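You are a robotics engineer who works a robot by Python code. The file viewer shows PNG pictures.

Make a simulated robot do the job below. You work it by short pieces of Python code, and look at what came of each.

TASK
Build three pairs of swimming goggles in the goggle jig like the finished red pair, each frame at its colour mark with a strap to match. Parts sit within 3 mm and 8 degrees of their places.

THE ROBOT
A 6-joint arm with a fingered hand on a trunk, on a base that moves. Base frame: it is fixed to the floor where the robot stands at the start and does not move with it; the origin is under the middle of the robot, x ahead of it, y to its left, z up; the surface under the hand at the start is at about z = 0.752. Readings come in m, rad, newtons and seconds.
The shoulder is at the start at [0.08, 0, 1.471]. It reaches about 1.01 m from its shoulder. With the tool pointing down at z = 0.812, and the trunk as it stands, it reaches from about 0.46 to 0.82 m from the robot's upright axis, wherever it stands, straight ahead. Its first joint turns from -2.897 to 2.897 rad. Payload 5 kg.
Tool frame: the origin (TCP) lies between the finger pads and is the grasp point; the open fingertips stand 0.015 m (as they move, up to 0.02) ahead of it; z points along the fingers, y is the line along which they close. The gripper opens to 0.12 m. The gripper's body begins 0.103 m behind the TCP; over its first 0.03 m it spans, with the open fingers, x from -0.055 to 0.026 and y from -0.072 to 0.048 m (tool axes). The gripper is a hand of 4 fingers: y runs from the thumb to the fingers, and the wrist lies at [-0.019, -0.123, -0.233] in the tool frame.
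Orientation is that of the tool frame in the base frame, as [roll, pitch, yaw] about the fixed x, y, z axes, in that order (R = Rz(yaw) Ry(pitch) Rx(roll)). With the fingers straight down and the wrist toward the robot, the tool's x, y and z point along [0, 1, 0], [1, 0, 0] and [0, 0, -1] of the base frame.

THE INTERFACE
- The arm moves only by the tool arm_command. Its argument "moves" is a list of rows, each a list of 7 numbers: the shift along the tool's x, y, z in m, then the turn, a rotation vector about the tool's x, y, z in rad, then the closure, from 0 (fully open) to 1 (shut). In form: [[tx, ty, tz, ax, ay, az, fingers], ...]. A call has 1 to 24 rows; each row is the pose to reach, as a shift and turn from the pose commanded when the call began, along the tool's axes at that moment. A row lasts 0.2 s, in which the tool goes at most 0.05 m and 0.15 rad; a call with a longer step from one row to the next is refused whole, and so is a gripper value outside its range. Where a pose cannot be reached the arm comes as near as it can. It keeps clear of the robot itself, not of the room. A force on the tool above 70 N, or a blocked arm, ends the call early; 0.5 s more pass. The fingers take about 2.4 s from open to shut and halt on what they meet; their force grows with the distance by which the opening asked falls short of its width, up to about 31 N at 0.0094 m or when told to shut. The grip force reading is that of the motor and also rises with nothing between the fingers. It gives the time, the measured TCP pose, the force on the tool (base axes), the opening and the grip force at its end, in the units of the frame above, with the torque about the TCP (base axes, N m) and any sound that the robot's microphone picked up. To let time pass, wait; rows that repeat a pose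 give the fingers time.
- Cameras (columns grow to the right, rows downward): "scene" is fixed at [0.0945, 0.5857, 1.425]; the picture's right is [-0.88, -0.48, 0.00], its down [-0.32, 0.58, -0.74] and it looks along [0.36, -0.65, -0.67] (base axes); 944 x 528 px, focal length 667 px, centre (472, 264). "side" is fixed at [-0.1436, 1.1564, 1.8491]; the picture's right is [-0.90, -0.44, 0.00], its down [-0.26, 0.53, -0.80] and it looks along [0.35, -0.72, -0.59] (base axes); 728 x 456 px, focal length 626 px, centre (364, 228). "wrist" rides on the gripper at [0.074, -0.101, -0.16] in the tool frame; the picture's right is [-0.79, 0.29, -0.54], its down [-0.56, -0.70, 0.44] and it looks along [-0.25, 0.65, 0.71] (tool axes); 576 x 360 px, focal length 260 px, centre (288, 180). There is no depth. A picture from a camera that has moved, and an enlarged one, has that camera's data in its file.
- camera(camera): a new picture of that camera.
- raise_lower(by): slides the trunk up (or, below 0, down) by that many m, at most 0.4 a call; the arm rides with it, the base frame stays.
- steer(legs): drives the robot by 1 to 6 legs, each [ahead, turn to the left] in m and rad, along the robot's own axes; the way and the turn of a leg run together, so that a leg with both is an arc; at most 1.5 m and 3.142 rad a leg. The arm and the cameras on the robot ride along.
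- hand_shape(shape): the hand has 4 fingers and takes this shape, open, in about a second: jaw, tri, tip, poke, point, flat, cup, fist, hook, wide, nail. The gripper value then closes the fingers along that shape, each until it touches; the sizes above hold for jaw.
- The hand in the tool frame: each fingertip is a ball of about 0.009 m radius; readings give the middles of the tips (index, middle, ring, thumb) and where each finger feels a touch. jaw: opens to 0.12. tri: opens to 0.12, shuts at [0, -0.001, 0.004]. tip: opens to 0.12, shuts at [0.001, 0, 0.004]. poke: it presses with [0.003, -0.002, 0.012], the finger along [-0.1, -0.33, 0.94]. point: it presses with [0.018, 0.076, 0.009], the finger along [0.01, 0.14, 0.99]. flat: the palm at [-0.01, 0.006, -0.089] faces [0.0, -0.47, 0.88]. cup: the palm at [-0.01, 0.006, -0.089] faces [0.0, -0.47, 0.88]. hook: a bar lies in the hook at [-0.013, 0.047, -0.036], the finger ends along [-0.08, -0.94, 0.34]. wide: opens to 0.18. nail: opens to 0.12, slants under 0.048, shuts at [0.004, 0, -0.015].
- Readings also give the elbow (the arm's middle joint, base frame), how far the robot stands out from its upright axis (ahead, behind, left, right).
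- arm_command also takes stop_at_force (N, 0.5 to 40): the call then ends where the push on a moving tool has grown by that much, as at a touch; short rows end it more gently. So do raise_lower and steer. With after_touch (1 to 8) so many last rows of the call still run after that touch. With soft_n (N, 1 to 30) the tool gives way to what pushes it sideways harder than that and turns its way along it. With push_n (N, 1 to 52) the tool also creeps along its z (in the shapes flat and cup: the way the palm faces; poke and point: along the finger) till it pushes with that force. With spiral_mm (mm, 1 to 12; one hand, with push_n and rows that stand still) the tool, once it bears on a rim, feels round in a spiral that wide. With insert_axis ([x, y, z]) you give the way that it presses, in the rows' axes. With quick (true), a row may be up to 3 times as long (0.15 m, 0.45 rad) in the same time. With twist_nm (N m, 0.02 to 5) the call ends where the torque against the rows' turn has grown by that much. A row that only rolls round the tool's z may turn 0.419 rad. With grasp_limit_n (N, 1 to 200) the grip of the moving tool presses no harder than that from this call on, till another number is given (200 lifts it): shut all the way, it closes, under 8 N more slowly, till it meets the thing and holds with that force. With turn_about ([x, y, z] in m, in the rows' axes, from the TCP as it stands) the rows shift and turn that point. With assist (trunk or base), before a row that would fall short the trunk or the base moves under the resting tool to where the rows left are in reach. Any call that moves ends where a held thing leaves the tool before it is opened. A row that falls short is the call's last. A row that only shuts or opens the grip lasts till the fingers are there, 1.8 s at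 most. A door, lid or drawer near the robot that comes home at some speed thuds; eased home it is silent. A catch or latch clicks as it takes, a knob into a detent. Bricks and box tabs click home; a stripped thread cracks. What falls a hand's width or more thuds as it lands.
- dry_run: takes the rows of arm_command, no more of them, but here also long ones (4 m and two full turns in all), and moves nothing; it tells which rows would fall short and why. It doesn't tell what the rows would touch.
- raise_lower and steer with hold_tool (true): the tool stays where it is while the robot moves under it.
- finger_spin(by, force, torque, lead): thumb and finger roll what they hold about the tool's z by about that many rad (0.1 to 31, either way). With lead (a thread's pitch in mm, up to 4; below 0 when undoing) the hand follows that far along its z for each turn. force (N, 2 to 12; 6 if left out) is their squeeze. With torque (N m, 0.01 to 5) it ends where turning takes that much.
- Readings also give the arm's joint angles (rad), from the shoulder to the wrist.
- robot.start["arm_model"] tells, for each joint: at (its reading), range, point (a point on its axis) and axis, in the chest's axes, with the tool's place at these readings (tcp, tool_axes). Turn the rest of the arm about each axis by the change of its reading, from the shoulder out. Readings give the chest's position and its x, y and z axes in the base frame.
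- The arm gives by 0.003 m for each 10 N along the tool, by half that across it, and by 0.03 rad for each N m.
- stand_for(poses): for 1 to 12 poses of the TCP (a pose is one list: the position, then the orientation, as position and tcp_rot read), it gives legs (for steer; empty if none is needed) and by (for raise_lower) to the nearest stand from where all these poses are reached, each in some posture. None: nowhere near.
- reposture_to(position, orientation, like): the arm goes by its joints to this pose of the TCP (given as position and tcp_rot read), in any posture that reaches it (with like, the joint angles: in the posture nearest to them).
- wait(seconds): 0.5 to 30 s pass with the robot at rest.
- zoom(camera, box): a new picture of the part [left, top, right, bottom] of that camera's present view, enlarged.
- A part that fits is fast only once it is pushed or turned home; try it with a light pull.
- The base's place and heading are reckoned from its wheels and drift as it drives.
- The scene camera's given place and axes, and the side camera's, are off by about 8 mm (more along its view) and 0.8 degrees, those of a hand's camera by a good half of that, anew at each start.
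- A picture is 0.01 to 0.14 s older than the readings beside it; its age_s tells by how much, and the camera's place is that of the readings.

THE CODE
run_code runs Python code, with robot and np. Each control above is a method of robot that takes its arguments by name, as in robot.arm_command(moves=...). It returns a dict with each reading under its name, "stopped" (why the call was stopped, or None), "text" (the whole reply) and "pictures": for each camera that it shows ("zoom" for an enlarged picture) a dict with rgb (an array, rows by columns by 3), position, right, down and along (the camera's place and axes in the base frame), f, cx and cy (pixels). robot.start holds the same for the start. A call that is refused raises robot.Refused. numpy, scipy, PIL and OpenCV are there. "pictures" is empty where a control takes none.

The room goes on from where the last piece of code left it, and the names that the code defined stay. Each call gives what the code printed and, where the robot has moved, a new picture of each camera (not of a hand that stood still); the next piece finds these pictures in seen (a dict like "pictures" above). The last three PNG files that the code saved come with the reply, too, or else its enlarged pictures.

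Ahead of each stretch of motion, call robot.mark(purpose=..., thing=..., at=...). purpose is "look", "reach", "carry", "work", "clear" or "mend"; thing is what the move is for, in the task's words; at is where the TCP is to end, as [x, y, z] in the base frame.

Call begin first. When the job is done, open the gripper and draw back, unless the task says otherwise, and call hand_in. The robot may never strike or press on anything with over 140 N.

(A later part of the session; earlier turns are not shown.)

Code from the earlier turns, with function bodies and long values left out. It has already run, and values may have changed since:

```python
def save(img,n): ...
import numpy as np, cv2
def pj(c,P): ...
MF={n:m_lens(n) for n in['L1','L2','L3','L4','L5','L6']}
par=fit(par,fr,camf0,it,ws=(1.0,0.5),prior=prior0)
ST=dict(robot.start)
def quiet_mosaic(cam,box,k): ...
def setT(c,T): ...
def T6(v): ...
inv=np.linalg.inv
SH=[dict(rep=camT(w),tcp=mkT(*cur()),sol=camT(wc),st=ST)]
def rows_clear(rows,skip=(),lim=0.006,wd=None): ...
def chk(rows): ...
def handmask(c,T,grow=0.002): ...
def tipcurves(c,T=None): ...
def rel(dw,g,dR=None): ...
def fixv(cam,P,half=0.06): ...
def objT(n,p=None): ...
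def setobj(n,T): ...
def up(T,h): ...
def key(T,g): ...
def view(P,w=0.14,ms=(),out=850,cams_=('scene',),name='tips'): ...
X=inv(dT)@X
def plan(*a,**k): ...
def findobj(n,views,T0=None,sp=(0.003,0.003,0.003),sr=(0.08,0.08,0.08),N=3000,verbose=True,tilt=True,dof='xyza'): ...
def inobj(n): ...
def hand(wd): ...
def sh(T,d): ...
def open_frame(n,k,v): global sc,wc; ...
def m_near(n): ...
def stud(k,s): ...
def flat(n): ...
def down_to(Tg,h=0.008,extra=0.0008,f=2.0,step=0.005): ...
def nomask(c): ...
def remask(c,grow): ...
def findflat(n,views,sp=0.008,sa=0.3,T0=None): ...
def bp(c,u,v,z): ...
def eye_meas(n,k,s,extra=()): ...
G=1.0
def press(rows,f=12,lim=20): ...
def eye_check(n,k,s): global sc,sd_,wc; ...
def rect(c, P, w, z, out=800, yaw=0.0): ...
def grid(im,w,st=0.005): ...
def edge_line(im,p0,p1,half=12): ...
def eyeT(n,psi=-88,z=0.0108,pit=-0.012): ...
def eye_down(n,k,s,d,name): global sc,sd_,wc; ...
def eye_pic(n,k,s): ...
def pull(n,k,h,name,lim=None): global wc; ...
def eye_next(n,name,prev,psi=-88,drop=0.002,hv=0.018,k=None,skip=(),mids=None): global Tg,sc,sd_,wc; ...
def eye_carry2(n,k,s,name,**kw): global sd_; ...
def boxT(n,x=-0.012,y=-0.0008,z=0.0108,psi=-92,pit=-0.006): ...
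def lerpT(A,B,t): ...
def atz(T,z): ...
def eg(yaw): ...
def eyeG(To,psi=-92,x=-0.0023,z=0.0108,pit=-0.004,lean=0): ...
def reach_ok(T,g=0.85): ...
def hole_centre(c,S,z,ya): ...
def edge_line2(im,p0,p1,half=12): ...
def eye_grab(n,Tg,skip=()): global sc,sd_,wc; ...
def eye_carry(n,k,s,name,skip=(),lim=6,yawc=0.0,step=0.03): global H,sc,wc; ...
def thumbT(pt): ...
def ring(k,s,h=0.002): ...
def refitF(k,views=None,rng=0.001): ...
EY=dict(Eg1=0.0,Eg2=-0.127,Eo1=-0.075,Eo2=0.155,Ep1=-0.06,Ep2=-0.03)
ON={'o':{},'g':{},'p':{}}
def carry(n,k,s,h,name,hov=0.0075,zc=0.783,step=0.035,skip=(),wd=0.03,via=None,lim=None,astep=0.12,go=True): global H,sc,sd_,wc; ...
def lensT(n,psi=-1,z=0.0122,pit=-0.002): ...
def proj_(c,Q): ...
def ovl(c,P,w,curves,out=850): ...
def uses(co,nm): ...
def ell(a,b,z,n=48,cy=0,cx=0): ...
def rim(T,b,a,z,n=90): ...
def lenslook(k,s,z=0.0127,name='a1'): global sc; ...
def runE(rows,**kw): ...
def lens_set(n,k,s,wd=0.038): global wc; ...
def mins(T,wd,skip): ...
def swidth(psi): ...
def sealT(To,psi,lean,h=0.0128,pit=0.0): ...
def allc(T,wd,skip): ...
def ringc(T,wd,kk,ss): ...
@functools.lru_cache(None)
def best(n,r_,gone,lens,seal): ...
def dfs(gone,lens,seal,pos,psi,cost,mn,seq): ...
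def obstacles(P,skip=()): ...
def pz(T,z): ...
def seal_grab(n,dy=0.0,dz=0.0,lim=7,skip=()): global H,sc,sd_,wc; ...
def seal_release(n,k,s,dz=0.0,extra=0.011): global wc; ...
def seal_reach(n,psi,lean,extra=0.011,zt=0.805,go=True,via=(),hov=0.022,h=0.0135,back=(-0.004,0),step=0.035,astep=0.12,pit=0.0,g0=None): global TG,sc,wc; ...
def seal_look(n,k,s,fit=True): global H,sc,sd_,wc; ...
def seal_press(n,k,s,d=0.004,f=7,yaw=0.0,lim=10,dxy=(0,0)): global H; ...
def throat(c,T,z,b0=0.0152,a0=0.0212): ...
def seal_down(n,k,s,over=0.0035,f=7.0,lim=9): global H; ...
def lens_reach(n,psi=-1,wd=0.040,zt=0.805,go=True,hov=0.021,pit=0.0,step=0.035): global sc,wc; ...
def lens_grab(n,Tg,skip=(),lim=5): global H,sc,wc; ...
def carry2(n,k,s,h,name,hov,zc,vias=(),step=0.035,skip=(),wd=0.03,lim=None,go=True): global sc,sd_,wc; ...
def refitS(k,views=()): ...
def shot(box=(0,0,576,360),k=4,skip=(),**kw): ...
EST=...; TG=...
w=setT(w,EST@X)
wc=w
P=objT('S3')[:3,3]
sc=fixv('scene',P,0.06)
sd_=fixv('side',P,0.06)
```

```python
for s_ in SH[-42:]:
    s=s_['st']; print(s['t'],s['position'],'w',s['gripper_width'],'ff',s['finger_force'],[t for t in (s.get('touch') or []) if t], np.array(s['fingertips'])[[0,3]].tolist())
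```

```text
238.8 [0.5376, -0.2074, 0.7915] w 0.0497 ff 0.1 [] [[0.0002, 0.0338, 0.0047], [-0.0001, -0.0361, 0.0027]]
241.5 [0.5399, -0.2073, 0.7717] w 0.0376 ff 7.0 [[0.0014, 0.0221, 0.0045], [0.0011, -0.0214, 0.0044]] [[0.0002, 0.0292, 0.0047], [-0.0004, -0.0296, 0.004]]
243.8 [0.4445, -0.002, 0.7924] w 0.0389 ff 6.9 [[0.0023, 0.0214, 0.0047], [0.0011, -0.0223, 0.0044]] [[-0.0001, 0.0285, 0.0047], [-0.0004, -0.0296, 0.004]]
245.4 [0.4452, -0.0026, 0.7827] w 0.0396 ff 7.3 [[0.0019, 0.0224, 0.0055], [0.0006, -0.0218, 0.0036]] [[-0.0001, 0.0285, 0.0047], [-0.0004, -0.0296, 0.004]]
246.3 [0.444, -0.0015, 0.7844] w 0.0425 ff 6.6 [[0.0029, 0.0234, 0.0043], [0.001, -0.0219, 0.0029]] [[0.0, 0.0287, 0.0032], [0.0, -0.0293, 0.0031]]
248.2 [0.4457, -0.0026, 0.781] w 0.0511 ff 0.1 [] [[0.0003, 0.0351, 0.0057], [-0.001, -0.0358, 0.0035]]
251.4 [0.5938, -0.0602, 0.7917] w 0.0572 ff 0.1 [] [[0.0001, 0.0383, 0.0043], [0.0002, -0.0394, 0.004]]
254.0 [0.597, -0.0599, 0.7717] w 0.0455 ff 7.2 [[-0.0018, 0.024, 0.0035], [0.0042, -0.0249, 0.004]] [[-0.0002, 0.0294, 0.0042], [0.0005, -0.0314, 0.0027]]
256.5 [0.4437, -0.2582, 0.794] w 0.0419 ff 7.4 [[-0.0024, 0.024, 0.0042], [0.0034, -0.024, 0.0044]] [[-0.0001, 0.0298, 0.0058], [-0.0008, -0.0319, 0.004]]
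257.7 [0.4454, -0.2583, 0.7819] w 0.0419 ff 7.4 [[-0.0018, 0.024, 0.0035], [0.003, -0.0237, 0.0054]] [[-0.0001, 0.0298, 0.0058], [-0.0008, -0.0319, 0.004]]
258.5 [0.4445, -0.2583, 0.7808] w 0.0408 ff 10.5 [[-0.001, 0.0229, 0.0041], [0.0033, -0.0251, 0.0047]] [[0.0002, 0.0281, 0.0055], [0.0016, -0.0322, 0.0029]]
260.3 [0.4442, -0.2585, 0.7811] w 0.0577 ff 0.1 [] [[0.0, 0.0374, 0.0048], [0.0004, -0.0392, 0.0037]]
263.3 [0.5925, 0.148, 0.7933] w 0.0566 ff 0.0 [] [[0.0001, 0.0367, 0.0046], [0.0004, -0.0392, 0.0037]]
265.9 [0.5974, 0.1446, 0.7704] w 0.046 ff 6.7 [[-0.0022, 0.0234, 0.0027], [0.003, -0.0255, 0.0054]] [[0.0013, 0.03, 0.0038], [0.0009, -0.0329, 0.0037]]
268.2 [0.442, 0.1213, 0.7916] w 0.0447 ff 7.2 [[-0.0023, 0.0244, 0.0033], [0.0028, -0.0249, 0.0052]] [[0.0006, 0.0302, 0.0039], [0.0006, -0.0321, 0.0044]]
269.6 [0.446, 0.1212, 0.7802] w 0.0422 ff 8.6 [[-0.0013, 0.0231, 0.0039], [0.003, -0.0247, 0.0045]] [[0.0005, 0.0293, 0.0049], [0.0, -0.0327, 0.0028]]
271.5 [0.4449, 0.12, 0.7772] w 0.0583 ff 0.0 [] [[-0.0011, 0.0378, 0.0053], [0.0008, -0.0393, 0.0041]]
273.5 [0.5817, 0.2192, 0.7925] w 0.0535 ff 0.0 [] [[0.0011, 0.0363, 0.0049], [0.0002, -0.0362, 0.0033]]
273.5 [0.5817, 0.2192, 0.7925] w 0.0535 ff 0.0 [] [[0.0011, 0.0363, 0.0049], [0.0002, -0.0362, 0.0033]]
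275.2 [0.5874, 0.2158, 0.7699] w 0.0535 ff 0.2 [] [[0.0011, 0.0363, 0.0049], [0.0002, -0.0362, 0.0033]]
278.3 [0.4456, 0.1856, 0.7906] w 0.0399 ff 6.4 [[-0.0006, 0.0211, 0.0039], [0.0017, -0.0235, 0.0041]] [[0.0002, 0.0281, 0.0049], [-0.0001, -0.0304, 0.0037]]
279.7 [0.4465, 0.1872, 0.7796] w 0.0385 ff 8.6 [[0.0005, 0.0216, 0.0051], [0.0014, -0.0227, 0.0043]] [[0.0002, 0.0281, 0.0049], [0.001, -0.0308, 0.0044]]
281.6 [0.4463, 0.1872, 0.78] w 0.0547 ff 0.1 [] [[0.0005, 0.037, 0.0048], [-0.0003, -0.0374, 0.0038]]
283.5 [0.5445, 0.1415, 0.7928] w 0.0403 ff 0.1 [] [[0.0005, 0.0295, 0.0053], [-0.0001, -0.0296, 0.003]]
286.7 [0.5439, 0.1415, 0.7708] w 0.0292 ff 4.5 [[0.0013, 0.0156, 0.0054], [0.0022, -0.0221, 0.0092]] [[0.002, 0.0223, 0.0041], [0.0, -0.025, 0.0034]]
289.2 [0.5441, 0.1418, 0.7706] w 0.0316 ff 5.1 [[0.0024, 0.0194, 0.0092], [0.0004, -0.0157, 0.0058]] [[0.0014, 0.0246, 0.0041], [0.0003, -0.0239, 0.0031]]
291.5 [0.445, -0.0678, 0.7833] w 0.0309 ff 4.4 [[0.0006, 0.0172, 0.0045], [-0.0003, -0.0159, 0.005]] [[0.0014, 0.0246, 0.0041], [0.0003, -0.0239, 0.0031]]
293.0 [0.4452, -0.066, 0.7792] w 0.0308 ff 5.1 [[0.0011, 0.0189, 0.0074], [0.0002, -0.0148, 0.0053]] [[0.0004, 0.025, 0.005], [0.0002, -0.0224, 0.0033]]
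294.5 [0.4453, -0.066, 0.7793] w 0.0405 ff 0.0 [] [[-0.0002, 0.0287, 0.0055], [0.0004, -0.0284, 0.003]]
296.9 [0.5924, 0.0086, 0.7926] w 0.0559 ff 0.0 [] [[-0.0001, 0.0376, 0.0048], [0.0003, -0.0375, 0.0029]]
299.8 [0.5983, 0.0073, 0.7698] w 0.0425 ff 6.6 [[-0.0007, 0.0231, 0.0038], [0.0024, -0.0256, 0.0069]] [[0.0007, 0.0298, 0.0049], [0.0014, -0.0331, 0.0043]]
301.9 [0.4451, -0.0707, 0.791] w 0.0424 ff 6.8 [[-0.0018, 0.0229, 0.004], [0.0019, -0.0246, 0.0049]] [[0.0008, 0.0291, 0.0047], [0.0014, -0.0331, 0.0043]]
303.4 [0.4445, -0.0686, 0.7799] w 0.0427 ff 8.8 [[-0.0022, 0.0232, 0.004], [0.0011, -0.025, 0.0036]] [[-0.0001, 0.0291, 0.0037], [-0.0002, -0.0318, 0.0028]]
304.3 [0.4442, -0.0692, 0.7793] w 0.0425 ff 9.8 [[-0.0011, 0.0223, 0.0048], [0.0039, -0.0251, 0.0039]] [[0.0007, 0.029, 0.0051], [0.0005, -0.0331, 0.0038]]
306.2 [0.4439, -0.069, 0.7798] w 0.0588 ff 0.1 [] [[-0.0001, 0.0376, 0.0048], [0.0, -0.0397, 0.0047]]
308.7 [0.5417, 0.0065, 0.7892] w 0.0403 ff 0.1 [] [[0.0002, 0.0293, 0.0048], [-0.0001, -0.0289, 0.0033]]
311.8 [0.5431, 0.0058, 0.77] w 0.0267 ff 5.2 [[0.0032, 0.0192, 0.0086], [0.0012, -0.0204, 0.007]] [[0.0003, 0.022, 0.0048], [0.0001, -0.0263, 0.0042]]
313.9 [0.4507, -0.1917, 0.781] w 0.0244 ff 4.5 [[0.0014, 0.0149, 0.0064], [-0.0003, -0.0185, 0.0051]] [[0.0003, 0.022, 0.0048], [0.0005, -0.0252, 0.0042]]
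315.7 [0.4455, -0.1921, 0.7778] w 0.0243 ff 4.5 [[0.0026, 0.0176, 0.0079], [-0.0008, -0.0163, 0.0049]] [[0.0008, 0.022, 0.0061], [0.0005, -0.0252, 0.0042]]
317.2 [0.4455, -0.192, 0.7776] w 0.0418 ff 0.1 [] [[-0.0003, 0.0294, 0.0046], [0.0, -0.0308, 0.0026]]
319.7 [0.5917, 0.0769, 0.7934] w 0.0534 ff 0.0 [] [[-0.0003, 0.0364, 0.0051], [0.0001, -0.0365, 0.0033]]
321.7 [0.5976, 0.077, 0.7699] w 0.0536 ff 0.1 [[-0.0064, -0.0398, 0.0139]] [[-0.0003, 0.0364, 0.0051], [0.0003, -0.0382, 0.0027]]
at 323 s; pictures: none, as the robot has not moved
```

```python
H=inv(EST)@objT('S3')
Tt=ring('o',1,0.0057)@inv(H); print(np.round(Tt[:3,3],4))
robot.mark(purpose='carry',thing='seal',at=[float(v) for v in Tt[:3,3]])
r=runE([rel([0,0,0.004],1.0),rel([0,0,0.012],1.0)],grasp_limit_n=7)
setobj('S3',EST@H)
w=quiet_mosaic('wrist',(216,144,360,324),4); w=setT(w,EST@X); w['isw']=True; w['mask']=handmask(w,EST); wc=w
P=objT('S3')[:3,3]; sc=fixv('scene',P,0.06); sd_=fixv('side',P,0.06)
findobj('S3',[wc,sc,sd_],sp=(0.001,0.001,0.001),sr=(0.05,0.05,0.05)); inobj('S3')
H=inv(EST)@objT('S3')
carry2('S3','o',1,0.0057,'seal',0.011,0.787,vias=[(0.505,-0.14)],wd=0.043,skip=('L4','L6'),go=False)
view(objT('S3')[:3,3],0.09,[MF['S3']]+tipcurves(wc),cams_=(sc,))
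```

```text
[ 0.4474 -0.1927  0.7824]
t 324.2 p [0.5988, 0.0775, 0.7829] rot [-3.139, -0.465, 0.772] F [0.1, 0.7, -1.3] T [-0.02, 0.01, -0.02] w 0.0415 ff 7.1 stop None
    fingertips: [[0.0002, 0.0291, 0.0057], [-0.0112, -0.0034, -0.0679], [-0.0331, -0.0048, -0.0758], [0.0001, -0.0301, 0.0029]]
    touch: [[-0.0012, 0.0217, 0.0039], -, -, [0.0023, -0.0226, 0.0045]]
    joints allow a turn about the tool's z of: [1.571, -0.349]
S3 n 44 mad 0.086 inl 0.95 pos [0.6015 0.0779 0.7665] yaw 0.031 tilt 0.004 0.011 | moved [-0.2 -0.7 -1.3] sd [ 0.1  0.1  0.1 20.9  3.1 10.6]
 tips in S3 [[19.9, -20.1, 13.6], [-21.1, 22.7, 15.5]] touch [ 13.4 -16.   14.5] touch [-14.   18.9  15.2]
12 True
at 324 s; pictures: scene, wrist, side, tips.png
```

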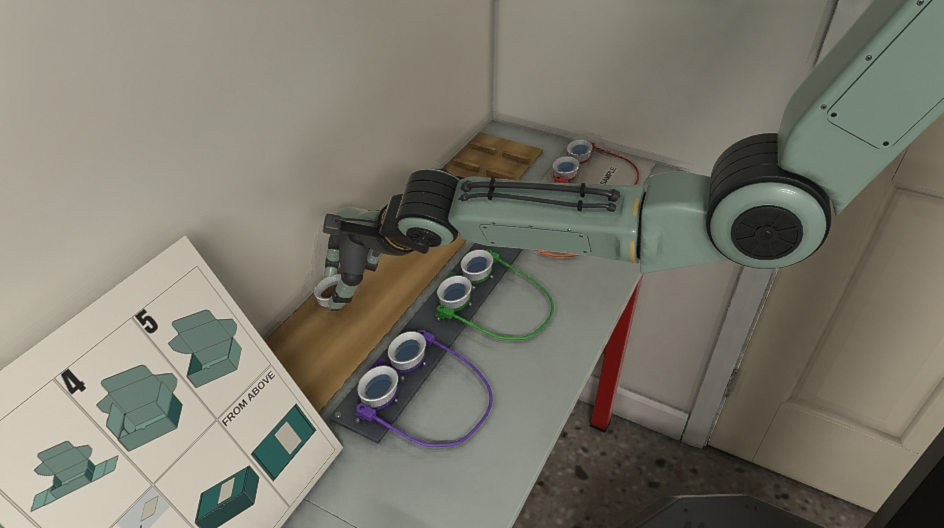

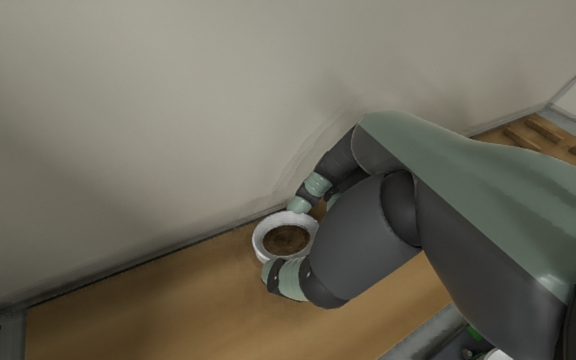

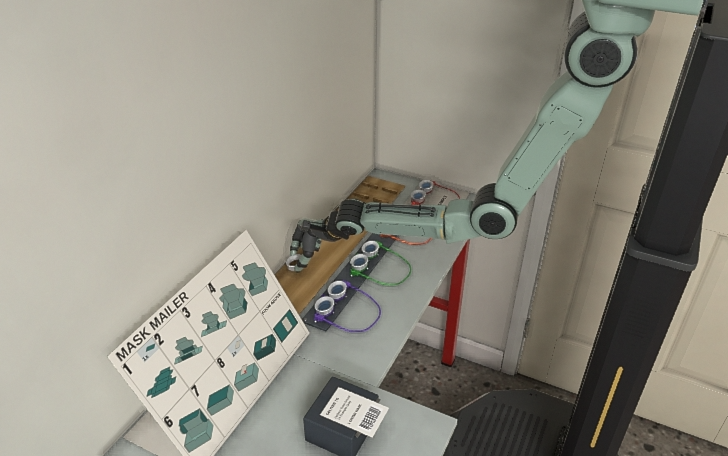

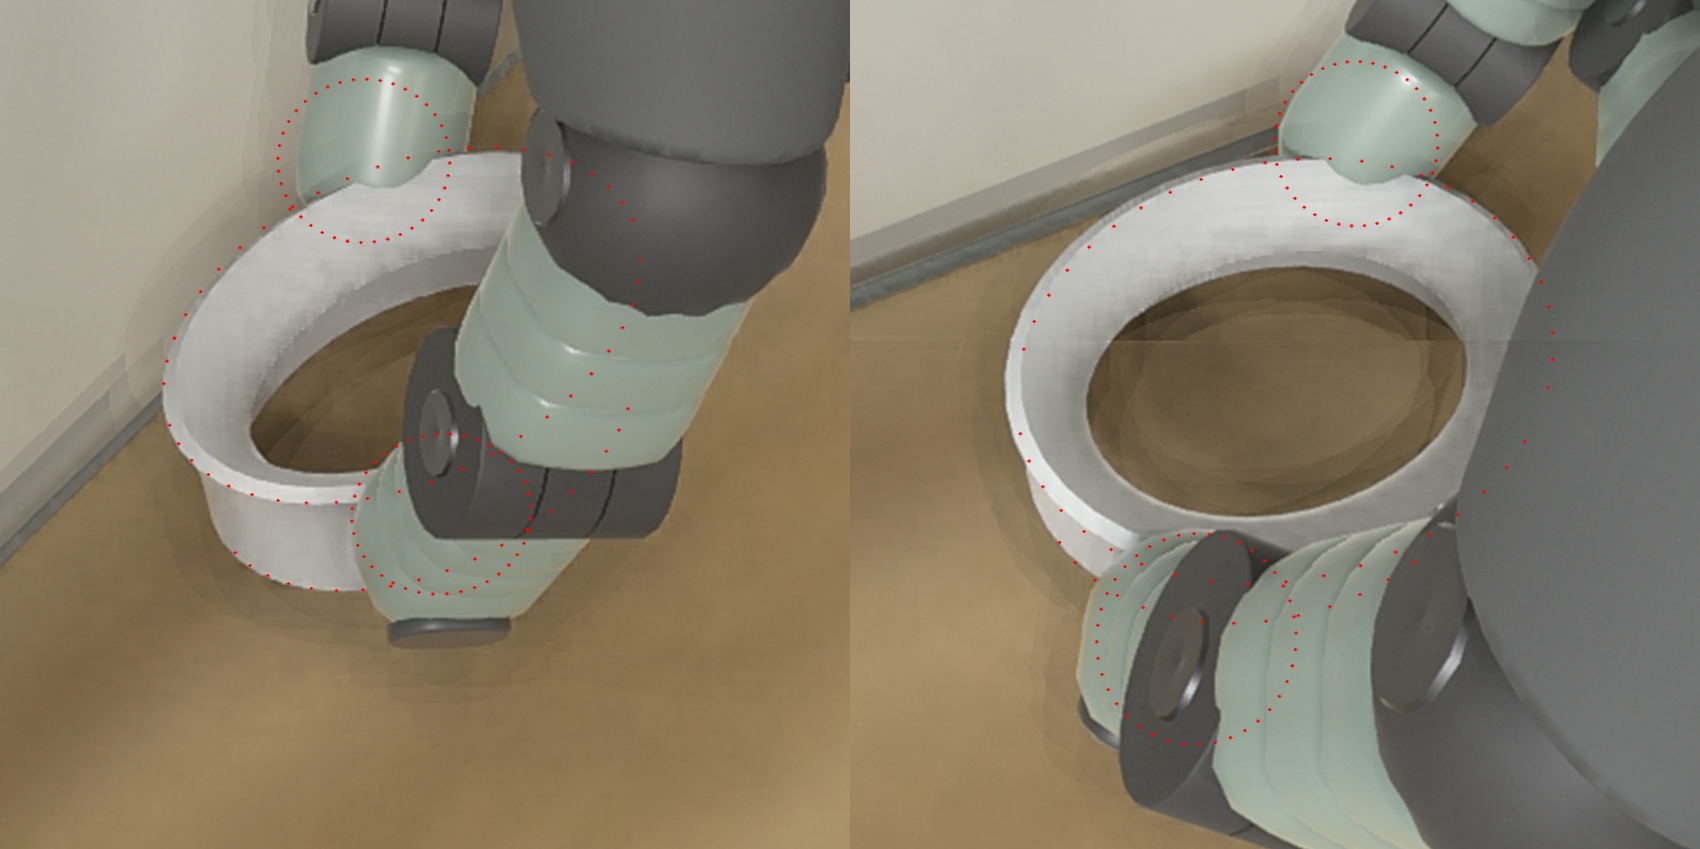

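```python
Tabs=objT('S3').copy()
setobj('S3',sh(Tabs,[0.0002,0.0007,0.0013]))
findobj('S3',[wc],sp=(0.0008,0.0008,0.0006),sr=(0.02,0.02,0.03)); inobj('S3')
H=inv(EST)@objT('S3'); d=Tabs[:3,3]-objT('S3')[:3,3]; print(d)
EST[:3,3]+=d*np.array([1,1,0.5]); setobj('S3',EST@H)
r=carry2('S3','o',1,0.0057,'seal',0.011,0.787,vias=[(0.505,-0.14)],wd=0.043,skip=('L4','L6'))
```

```text
S3 n 23 mad 0.013 inl 1.00 pos [0.6014 0.0788 0.7686] yaw -0.074 tilt 0.004 0.002 | moved [-0.3  0.2  0.9] sd [ 0.4  0.3  0.8 26.5  7.1 19.9]
 tips in S3 [[22.2, -18.8, 11.2], [-23.1, 19.4, 13.6]] touch [ 15.2 -15.5  12.2] touch [-15.7  16.5  13.2]
[ 5.17813854e-05 -9.14850143e-04 -2.17098325e-03]
12 True
t 327.0 p [0.445, -0.1916, 0.79] rot [-3.14, -0.464, 0.825] F [0.4, 0.4, 0.1] T [0.01, 0.01, -0.01] w 0.0398 ff 6.9 stop None
    fingertips: [[0.0005, 0.0288, 0.0052], [-0.0111, -0.0033, -0.069], [-0.0328, -0.0053, -0.077], [0.0001, -0.0301, 0.0029]]
    touch: [[-0.0005, 0.0221, 0.0041], -, -, [0.0017, -0.0234, 0.004]]
    joints allow a turn about the tool's z of: [2.967, -2.094]
shot n 154 mad 0.081 inl 0.90 sd [0.3 0.3 0.2 1.1 1.4 0.6] | vs reading [ 2.6 -0.1  1.6] [ 3.6 -3.3 -0.4] | vs expected [-0.2  0.9 -1. ] [4.1 1.  1.7]
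pred [-0.2  1.  10. ]
S3 n 69 mad 0.046 inl 0.94 pos [ 0.4494 -0.1901  0.7755] yaw -0.003 tilt 0.001 0.012 | moved [0.3 0.  0. ] sd [ 0.1  0.1  0.1 21.4  1.8  8.8]
rel mm [ 0.1   1.   10.06] deg [0.  0.7 1.1]
 tips in S3 [[21.2, -19.0, 12.0], [-23.2, 19.8, 13.3]] touch [ 15.3 -15.5  12.4] touch [-16.9  16.7  13.2]
at 327 s; pictures: scene, wrist, side, tips.png
```

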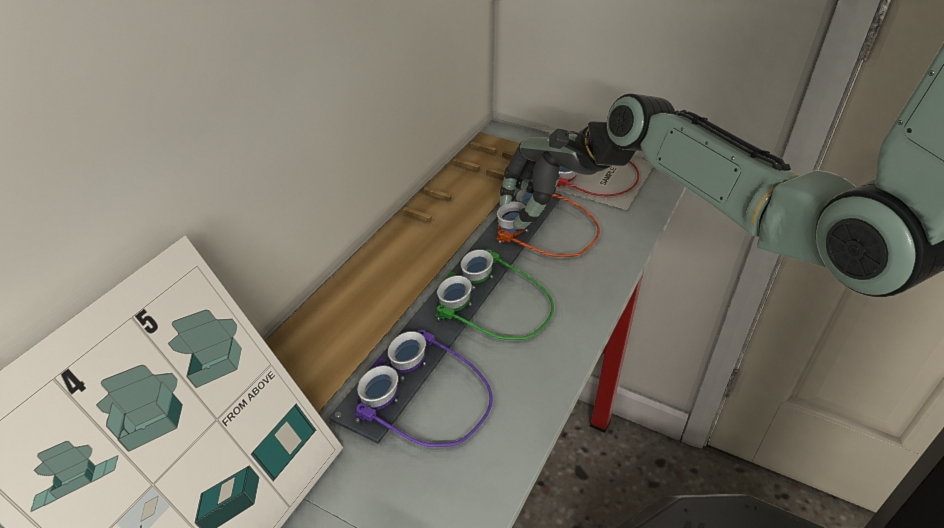

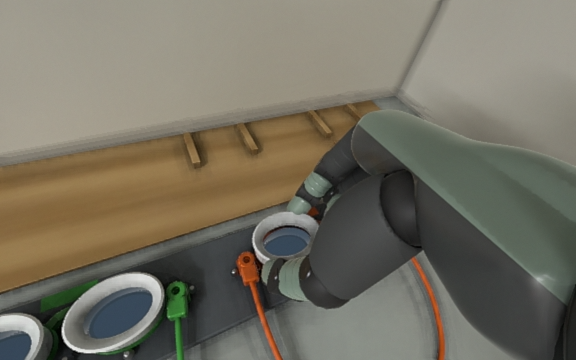

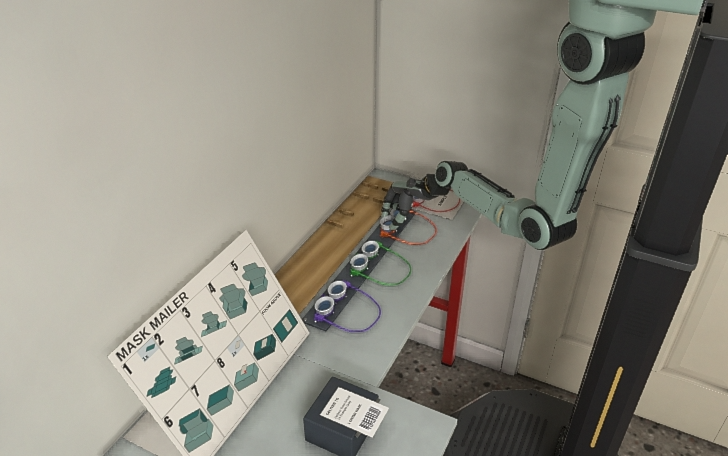

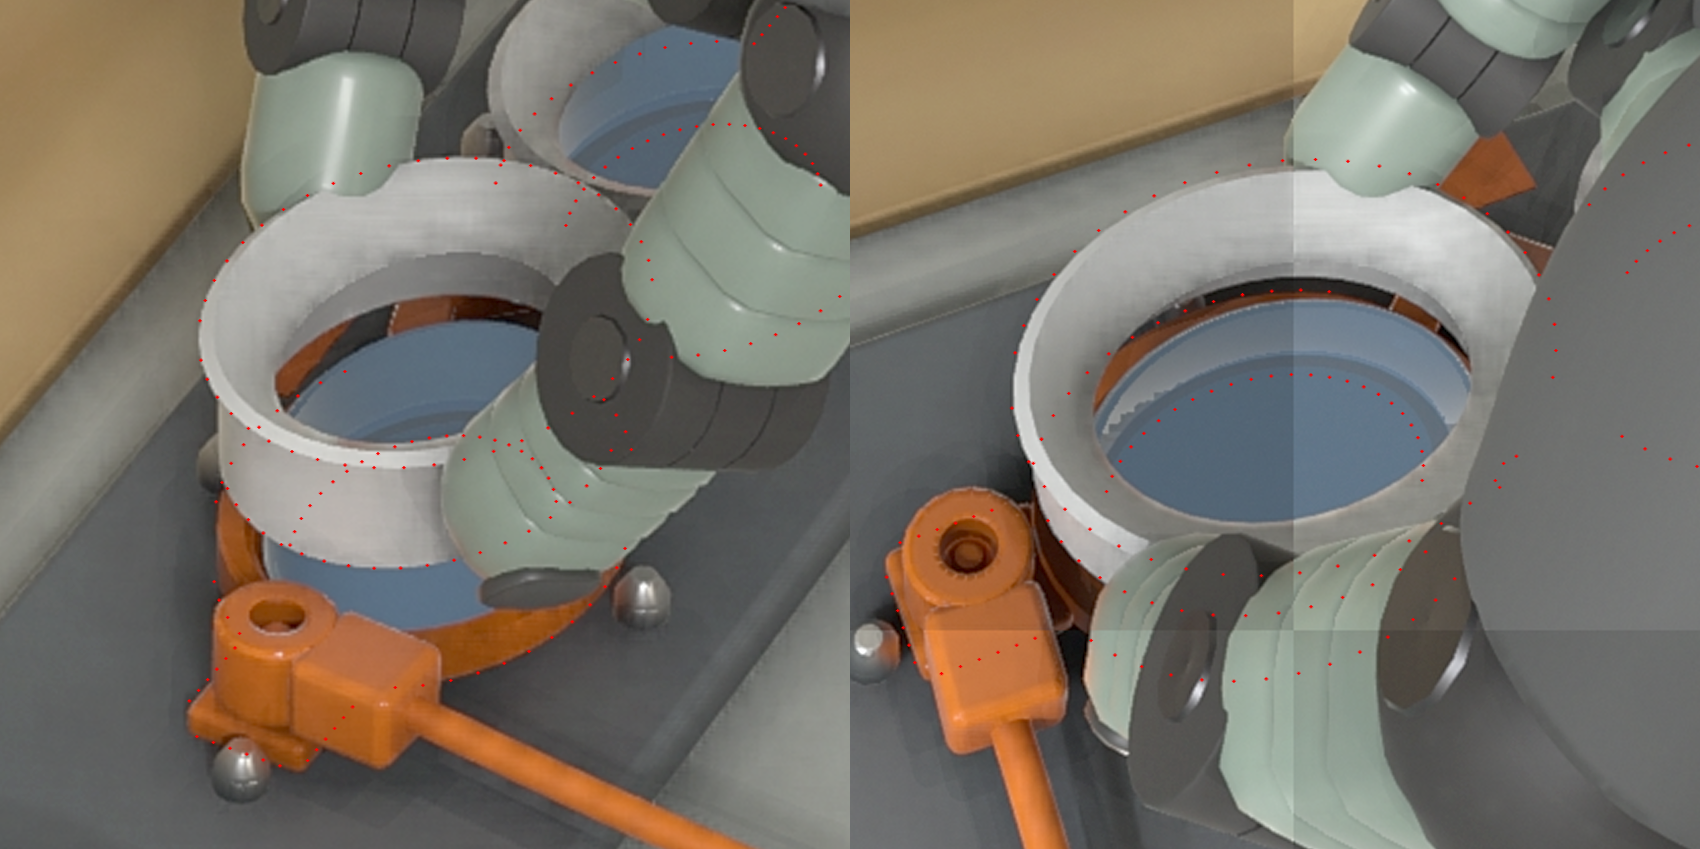

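```python
print(ON['o']); 
T=ring('o',1,ON['o']['L4'][1]); P=T[:3,3]+[0,0,0.008]
cu=[(rim(T,0.0165,0.0225,0.011),(255,0,0)),(rim(T,0.0165,0.0225,0.0003),(255,255,0))]
save(np.hstack([ovl(sc,P,0.08,cu),ovl(wc,P,0.08,cu)]),'a1')
T2=ring('o',-1,0.0057); print(np.round(T2[:3,3],4), np.round(objT('S5')[:3,3],4))
refitF('o',[wc])
```

```text
{'L6': (-1, 0.0015), 'S5': (-1, 0.0057), 'L4': (1, 0.0015)}
[ 0.4478 -0.2571  0.7654] [ 0.4478 -0.2571  0.7654]
Fo n 32 mad 0.055 inl 0.94 x=0.4486(+0.1,sd0.1) y=-0.2241(+0.1,sd0.1) a=-0.0196(+2.8,sd2.1)
at 327 s; pictures: a1.png
```

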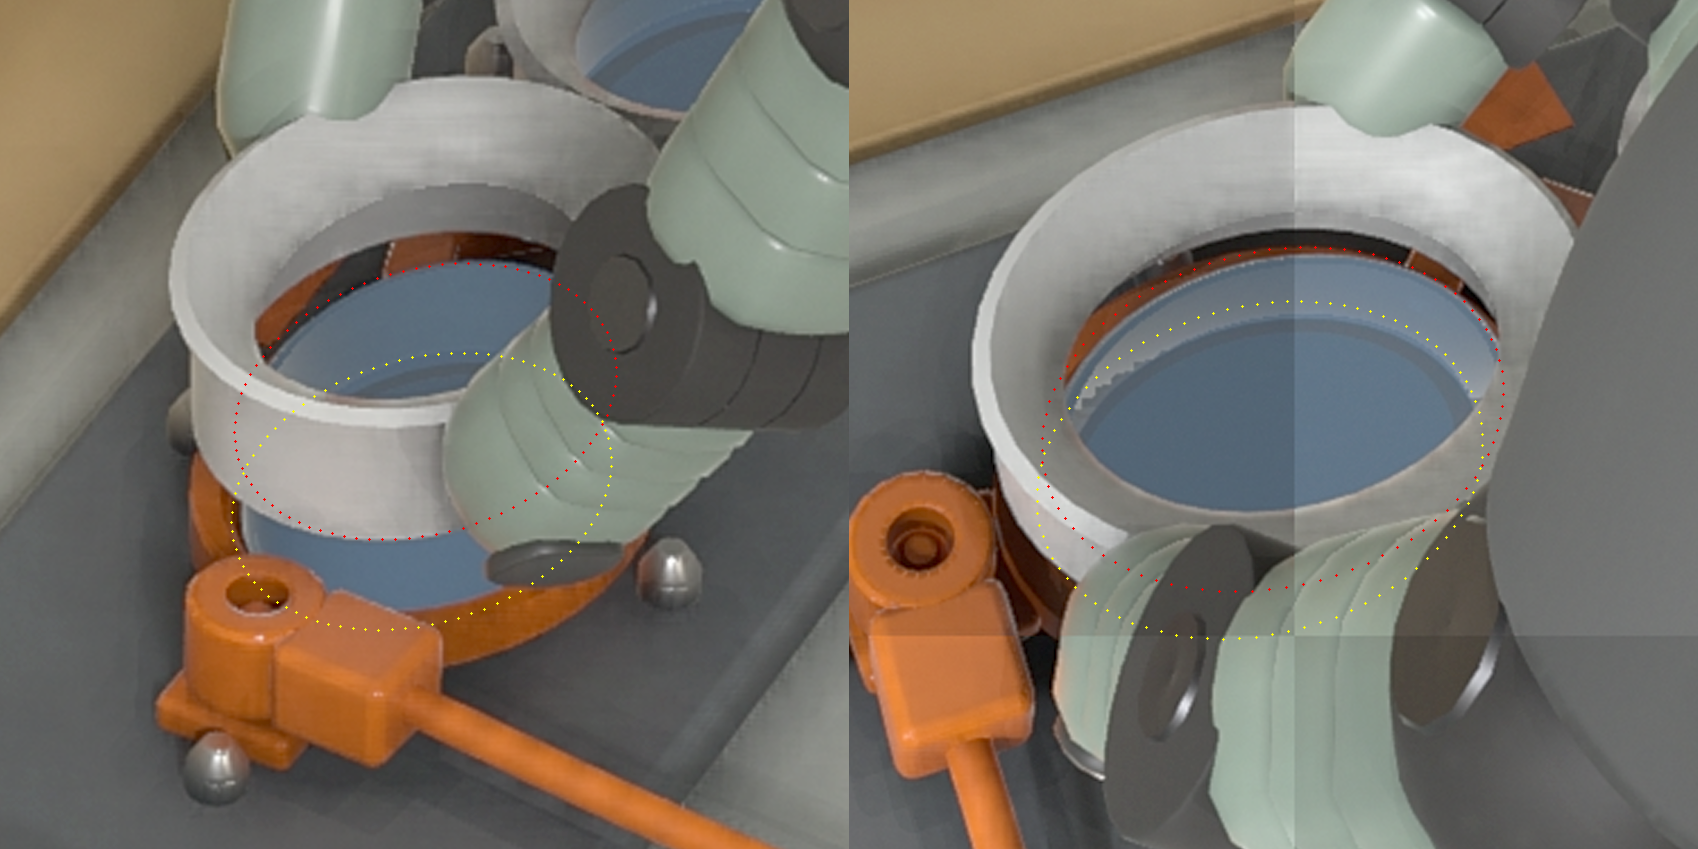

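```python
r=seal_down('S3','o',1,over=0.003)
```

```text
t 328.5 p [0.4458, -0.1922, 0.7798] rot [3.129, -0.473, 0.812] F [0.1, 0.0, 2.2] T [0.02, -0.01, 0.06] w 0.0396 ff 9.0 stop None
    fingertips: [[0.0005, 0.0288, 0.0052], [-0.0102, -0.0029, -0.0674], [-0.033, -0.0061, -0.0761], [0.0022, -0.0311, 0.0026]]
    touch: [[-0.0007, 0.0218, 0.0034], -, -, [0.0022, -0.0236, 0.005]]
    joints allow a turn about the tool's z of: [2.793, -1.92]
    heard: snap
Fo n 14 mad 0.065 inl 1.00 x=0.4481(-0.5,sd0.1) y=-0.2239(+0.1,sd0.1) a=-0.0169(+2.7,sd1.5)
shot n 159 mad 0.095 inl 0.94 sd [0.3 0.3 0.2 1.4 1.4 0.7] | vs reading [ 1.3 -0.8  0.5] [ 5.6 -4.3  3.2] | vs expected [-1.2 -0.6 -1.1] [ 1.  -4.6  0.5]
S3 n 66 mad 0.030 inl 0.95 pos [ 0.4481 -0.1908  0.7657] yaw -0.076 tilt -0.001 -0.001 | moved [-2.3  0.   0.4] sd [ 0.1  0.1  0.1 12.9  1.4  5.9]
in ring mm [-0.62  0.16  6.01] deg [-0.  -0.1 -3.4]
 tips in S3 [[23.4, -18.3, 10.4], [-22.8, 19.8, 13.0]] touch [ 16.8 -15.4  11.4] touch [-16.3  15.9  10.9]
at 328 s; pictures: scene, wrist, side, tips.png
```

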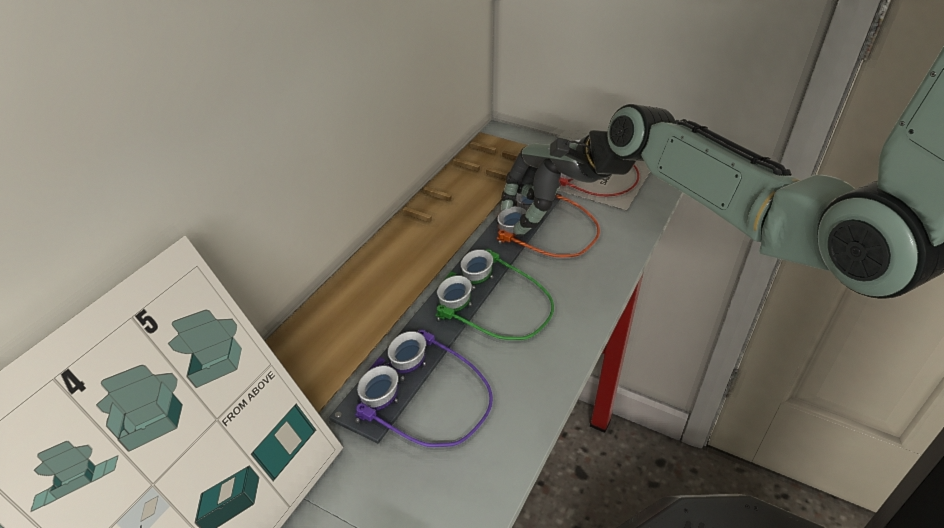

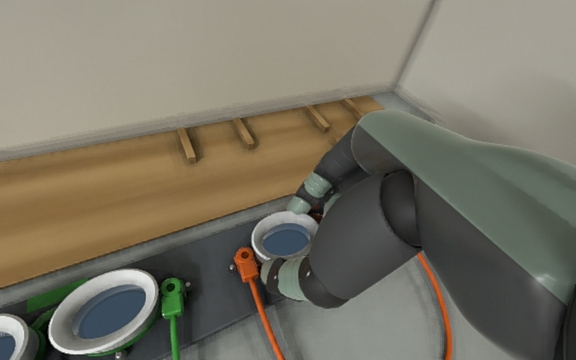

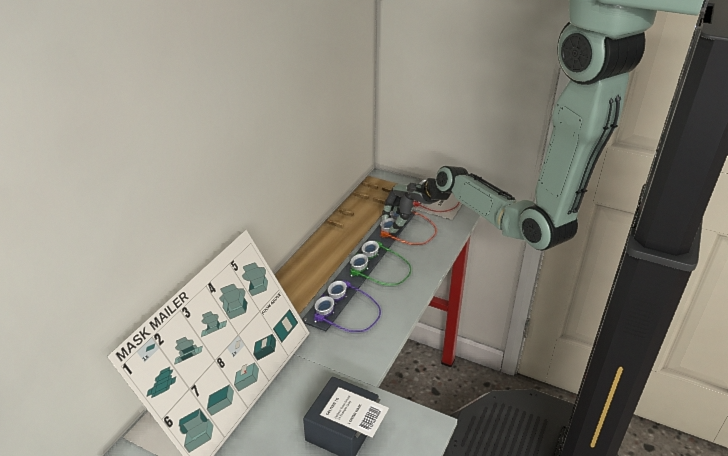

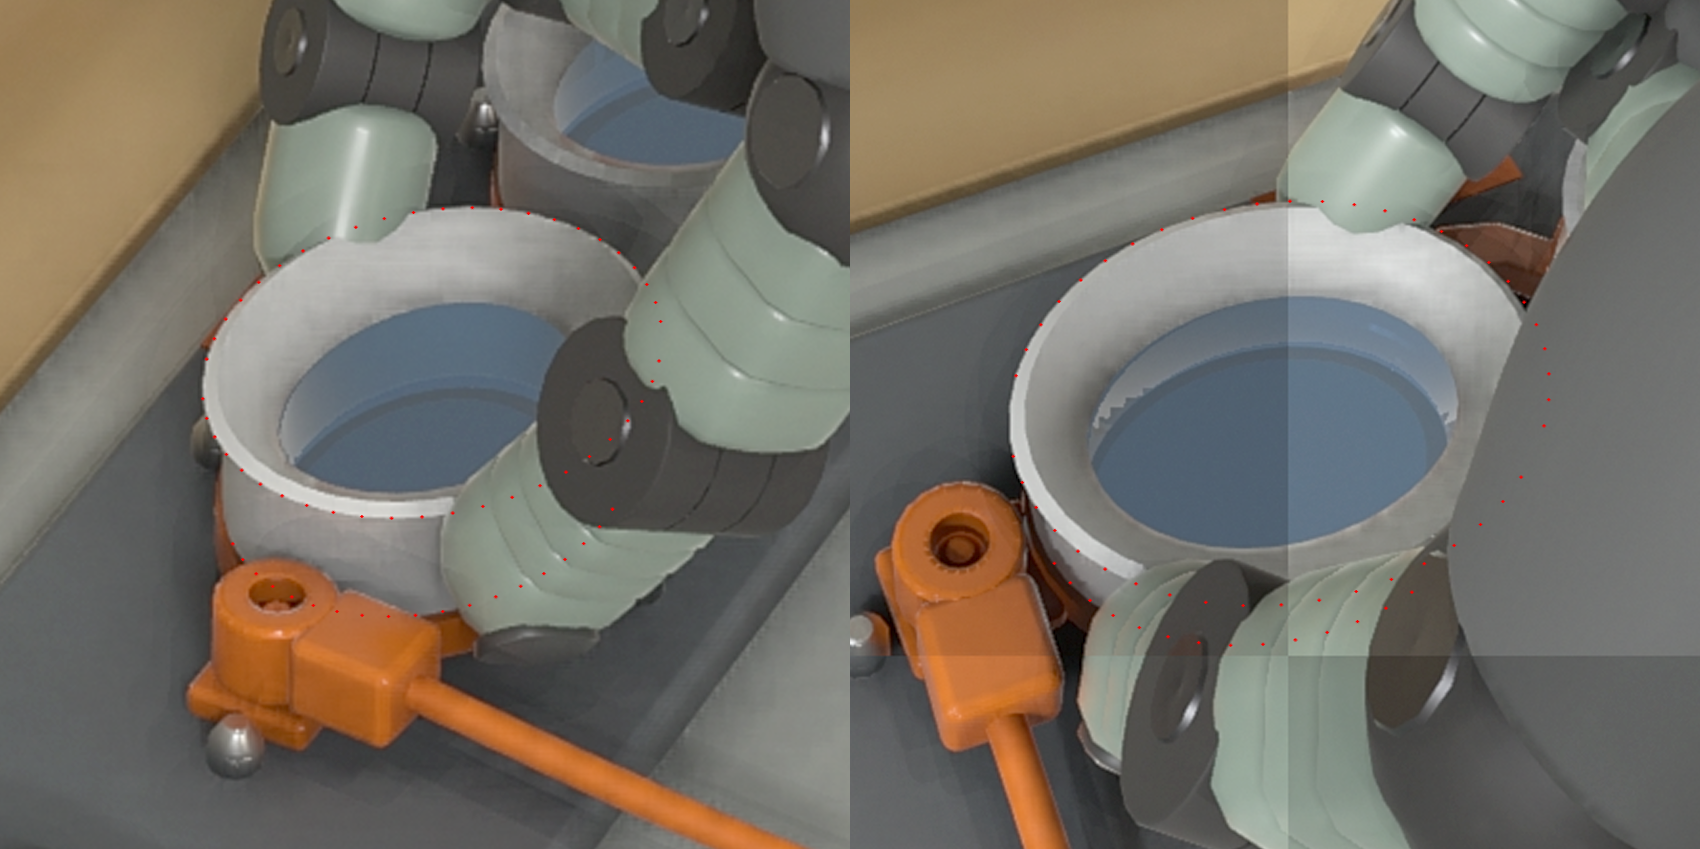

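```python
seal_release('S3','o',1,dz=0.001,extra=0.0115)
refitS('o')
```

```text
t 330.3 p [0.4442, -0.1926, 0.7802] rot [3.126, -0.472, 0.815] F [0.4, 0.2, 0.6] T [-0.04, 0.01, -0.02] w 0.0563 ff 0.1 stop None
    fingertips: [[0.0001, 0.0368, 0.0041], [-0.011, -0.0043, -0.0563], [-0.0331, -0.0084, -0.0668], [-0.0008, -0.0378, 0.0032]]
    joints allow a turn about the tool's z of: [2.793, -1.92]
shot n 132 mad 0.076 inl 0.94 sd [0.2 0.2 0.2 0.8 1.3 0.6] | vs reading [1.7 0.2 0.8] [ 3.5 -0.4 -2. ] | vs expected [0.3 1.  0.3] [-4.7  2.7 -3.5]
Fo n 19 mad 0.073 inl 0.89 x=0.4481(-0.0,sd0.1) y=-0.2237(+0.2,sd0.1) a=-0.0129(+4.0,sd1.9)
 tips in S3 [[25.6, -25.5, 12.4], [-29.7, 24.6, 11.9]]
S5 n 5 mad 0.052 inl 1.00 x=0.4498(+2.2,sd0.8) y=-0.2596(-2.9,sd0.2) a=-0.0177(-4.8,sd94.6)
S3 n 32 mad 0.029 inl 1.00 x=0.4480(-0.5,sd0.1) y=-0.1906(+0.2,sd0.1) a=-0.0566(-43.7,sd10.0)
Fo [ 0.4489 -0.2251] yaw 0.026 pitch of seals 69.1
at 330 s; pictures: scene, wrist, side, tips.png
```

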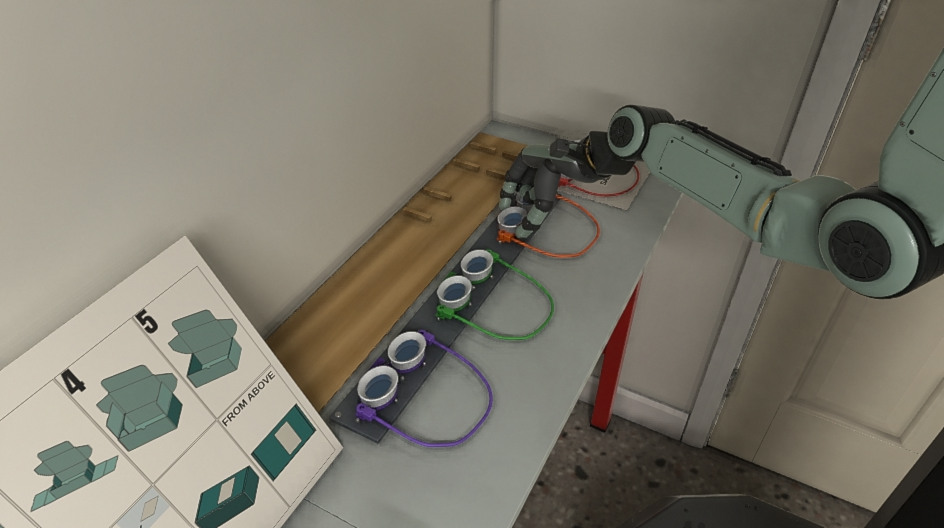

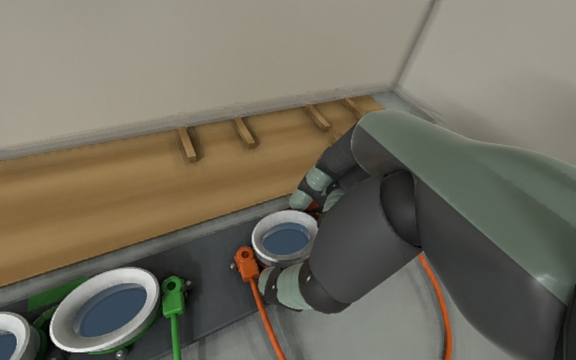

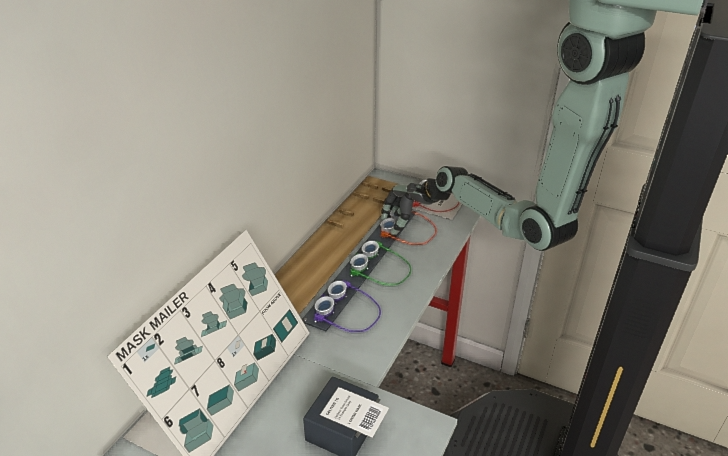

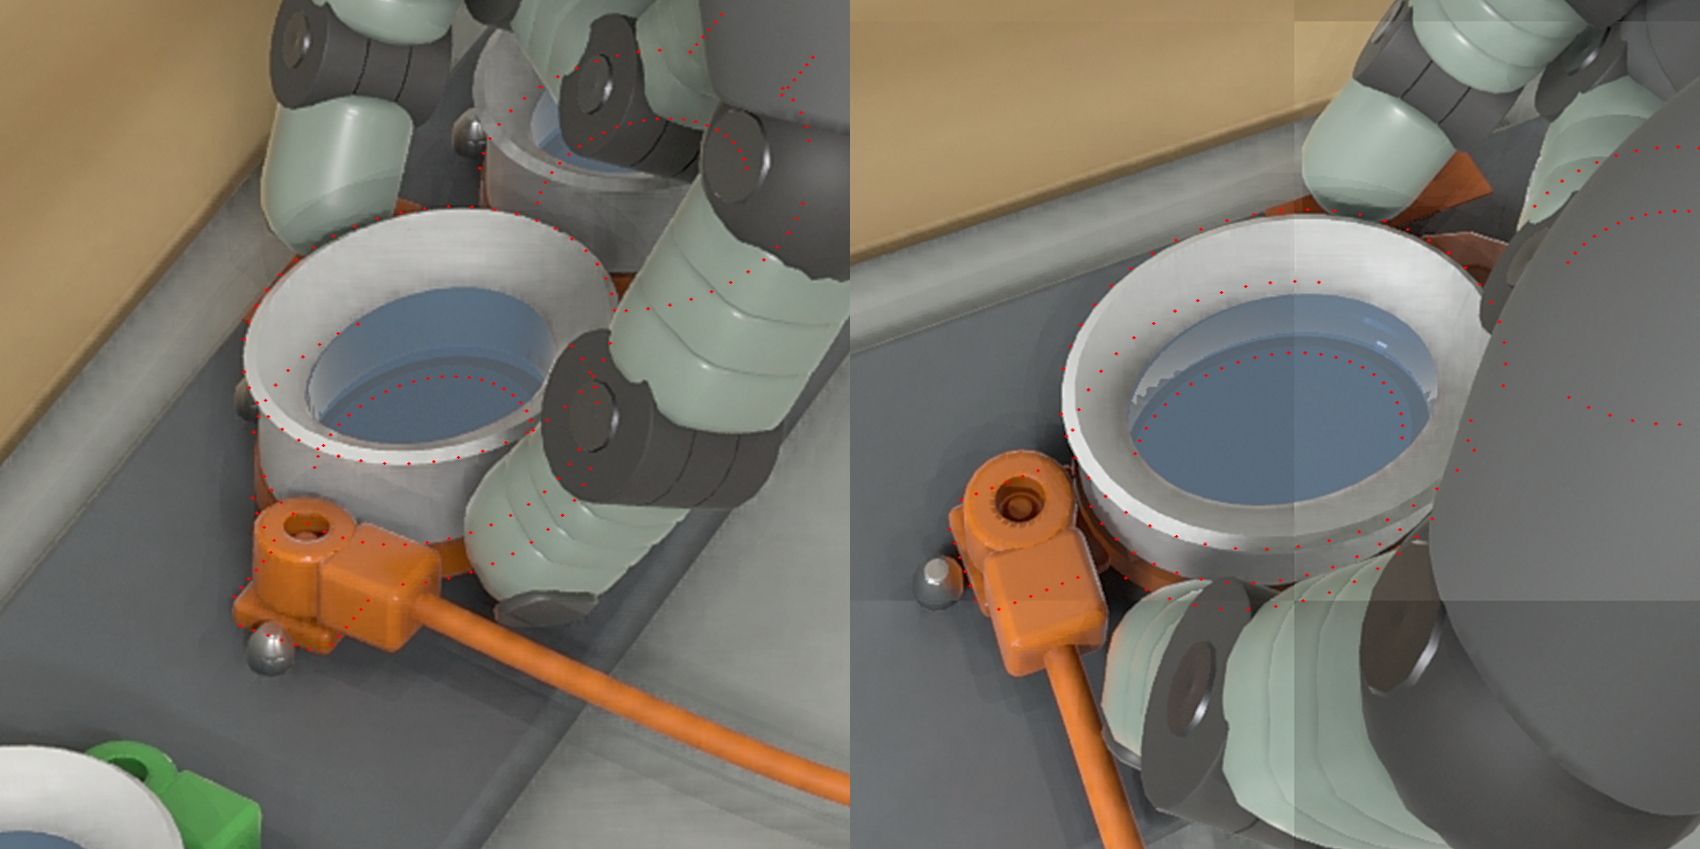

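```python
par['Fox'],par['Foy'],par['Foa']=0.4482,-0.2238,-0.015
for i,s in ((1,1),(2,-1)):
    n='Eo%d'%i; setobj(n,stud('o',s)@T6(np.array([0,0,0,0,0,EY[n]])))
for n,(s,h) in ON['o'].items(): setobj(n,ring('o',s,h))
print({k:round(float(np.degrees(v)),1) for k,v in EY.items()})
print(list(MF)); print(np.round(objT('Eo2'),4))
m=handmask(setT(dict(seen['wrist']),EST@X),EST) if False else None
for dv in ([0,0,0.08],[0,0,0.12],[-0.03,-0.03,0.1],[0,-0.06,0.1],[-0.04,-0.06,0.12],[0,-0.08,0.08],[-0.05,0,0.15]):
    T=sh(EST,dv); c=setT(dict(seen['wrist']),T@X)
    print(dv,np.round(pj(c,np.array([objT(n)[:3,3] for n in ('Eo2','S5','S3','Eo1','Eg2')]))).tolist())
```

```text
{'Eg1': 0.0, 'Eg2': -7.3, 'Eo1': -4.3, 'Eo2': 8.9, 'Ep1': -3.4, 'Ep2': -1.7}
['L1', 'L2', 'L3', 'L4', 'L5', 'L6', 'S1', 'S2', 'S3', 'S4', 'S5', 'S6', 'Fg', 'Fp', 'Fo', 'Ep1', 'Ep2', 'Eg1', 'Eg2', 'Eo1', 'Eo2', 'Mp', 'Mg', 'Mo', 'W', 'P']
[[ 0.9902 -0.1395  0.      0.4472]
 [ 0.1395  0.9902  0.     -0.2918]
 [ 0.      0.      1.      0.7627]
 [ 0.      0.      0.      1.    ]]
[0, 0, 0.08] [[352.0, 247.0], [328.0, 256.0], [276.0, 279.0], [245.0, 293.0], [192.0, 321.0]]
[0, 0, 0.12] [[343.0, 261.0], [321.0, 270.0], [273.0, 292.0], [245.0, 305.0], [197.0, 331.0]]
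[-0.03, -0.03, 0.1] [[315.0, 243.0], [291.0, 252.0], [240.0, 272.0], [209.0, 286.0], [157.0, 310.0]]
[0, -0.06, 0.1] [[307.0, 273.0], [280.0, 284.0], [222.0, 310.0], [187.0, 326.0], [127.0, 358.0]]
[-0.04, -0.06, 0.12] [[289.0, 252.0], [265.0, 261.0], [213.0, 282.0], [182.0, 295.0], [129.0, 319.0]]
[0, -0.08, 0.08] [[294.0, 273.0], [265.0, 285.0], [200.0, 314.0], [161.0, 332.0], [91.0, 367.0]]
[-0.05, 0, 0.15] [[319.0, 241.0], [299.0, 248.0], [256.0, 265.0], [232.0, 276.0], [190.0, 295.0]]
at 330 s; pictures: none, as the robot has not moved
```

```python
Te=sh(EST,[-0.055,-0.06,0.11])
rows=plan([key(up(EST,0.028),G),key(sh(EST,[-0.008,-0.009,0.05]),G*0.75),key(Te,0.0)],step=0.025,astep=0.12,rnd=0.005)
ok=chk(rows); print(len(rows),ok,np.round(rows[:,6],2)); rows_clear(rows,lim=0.004)
```

```text
9 True [0.53 0.5  0.42 0.33 0.25 0.16 0.08 0.02 0.  ]
at 330 s; pictures: scene, wrist, side
```

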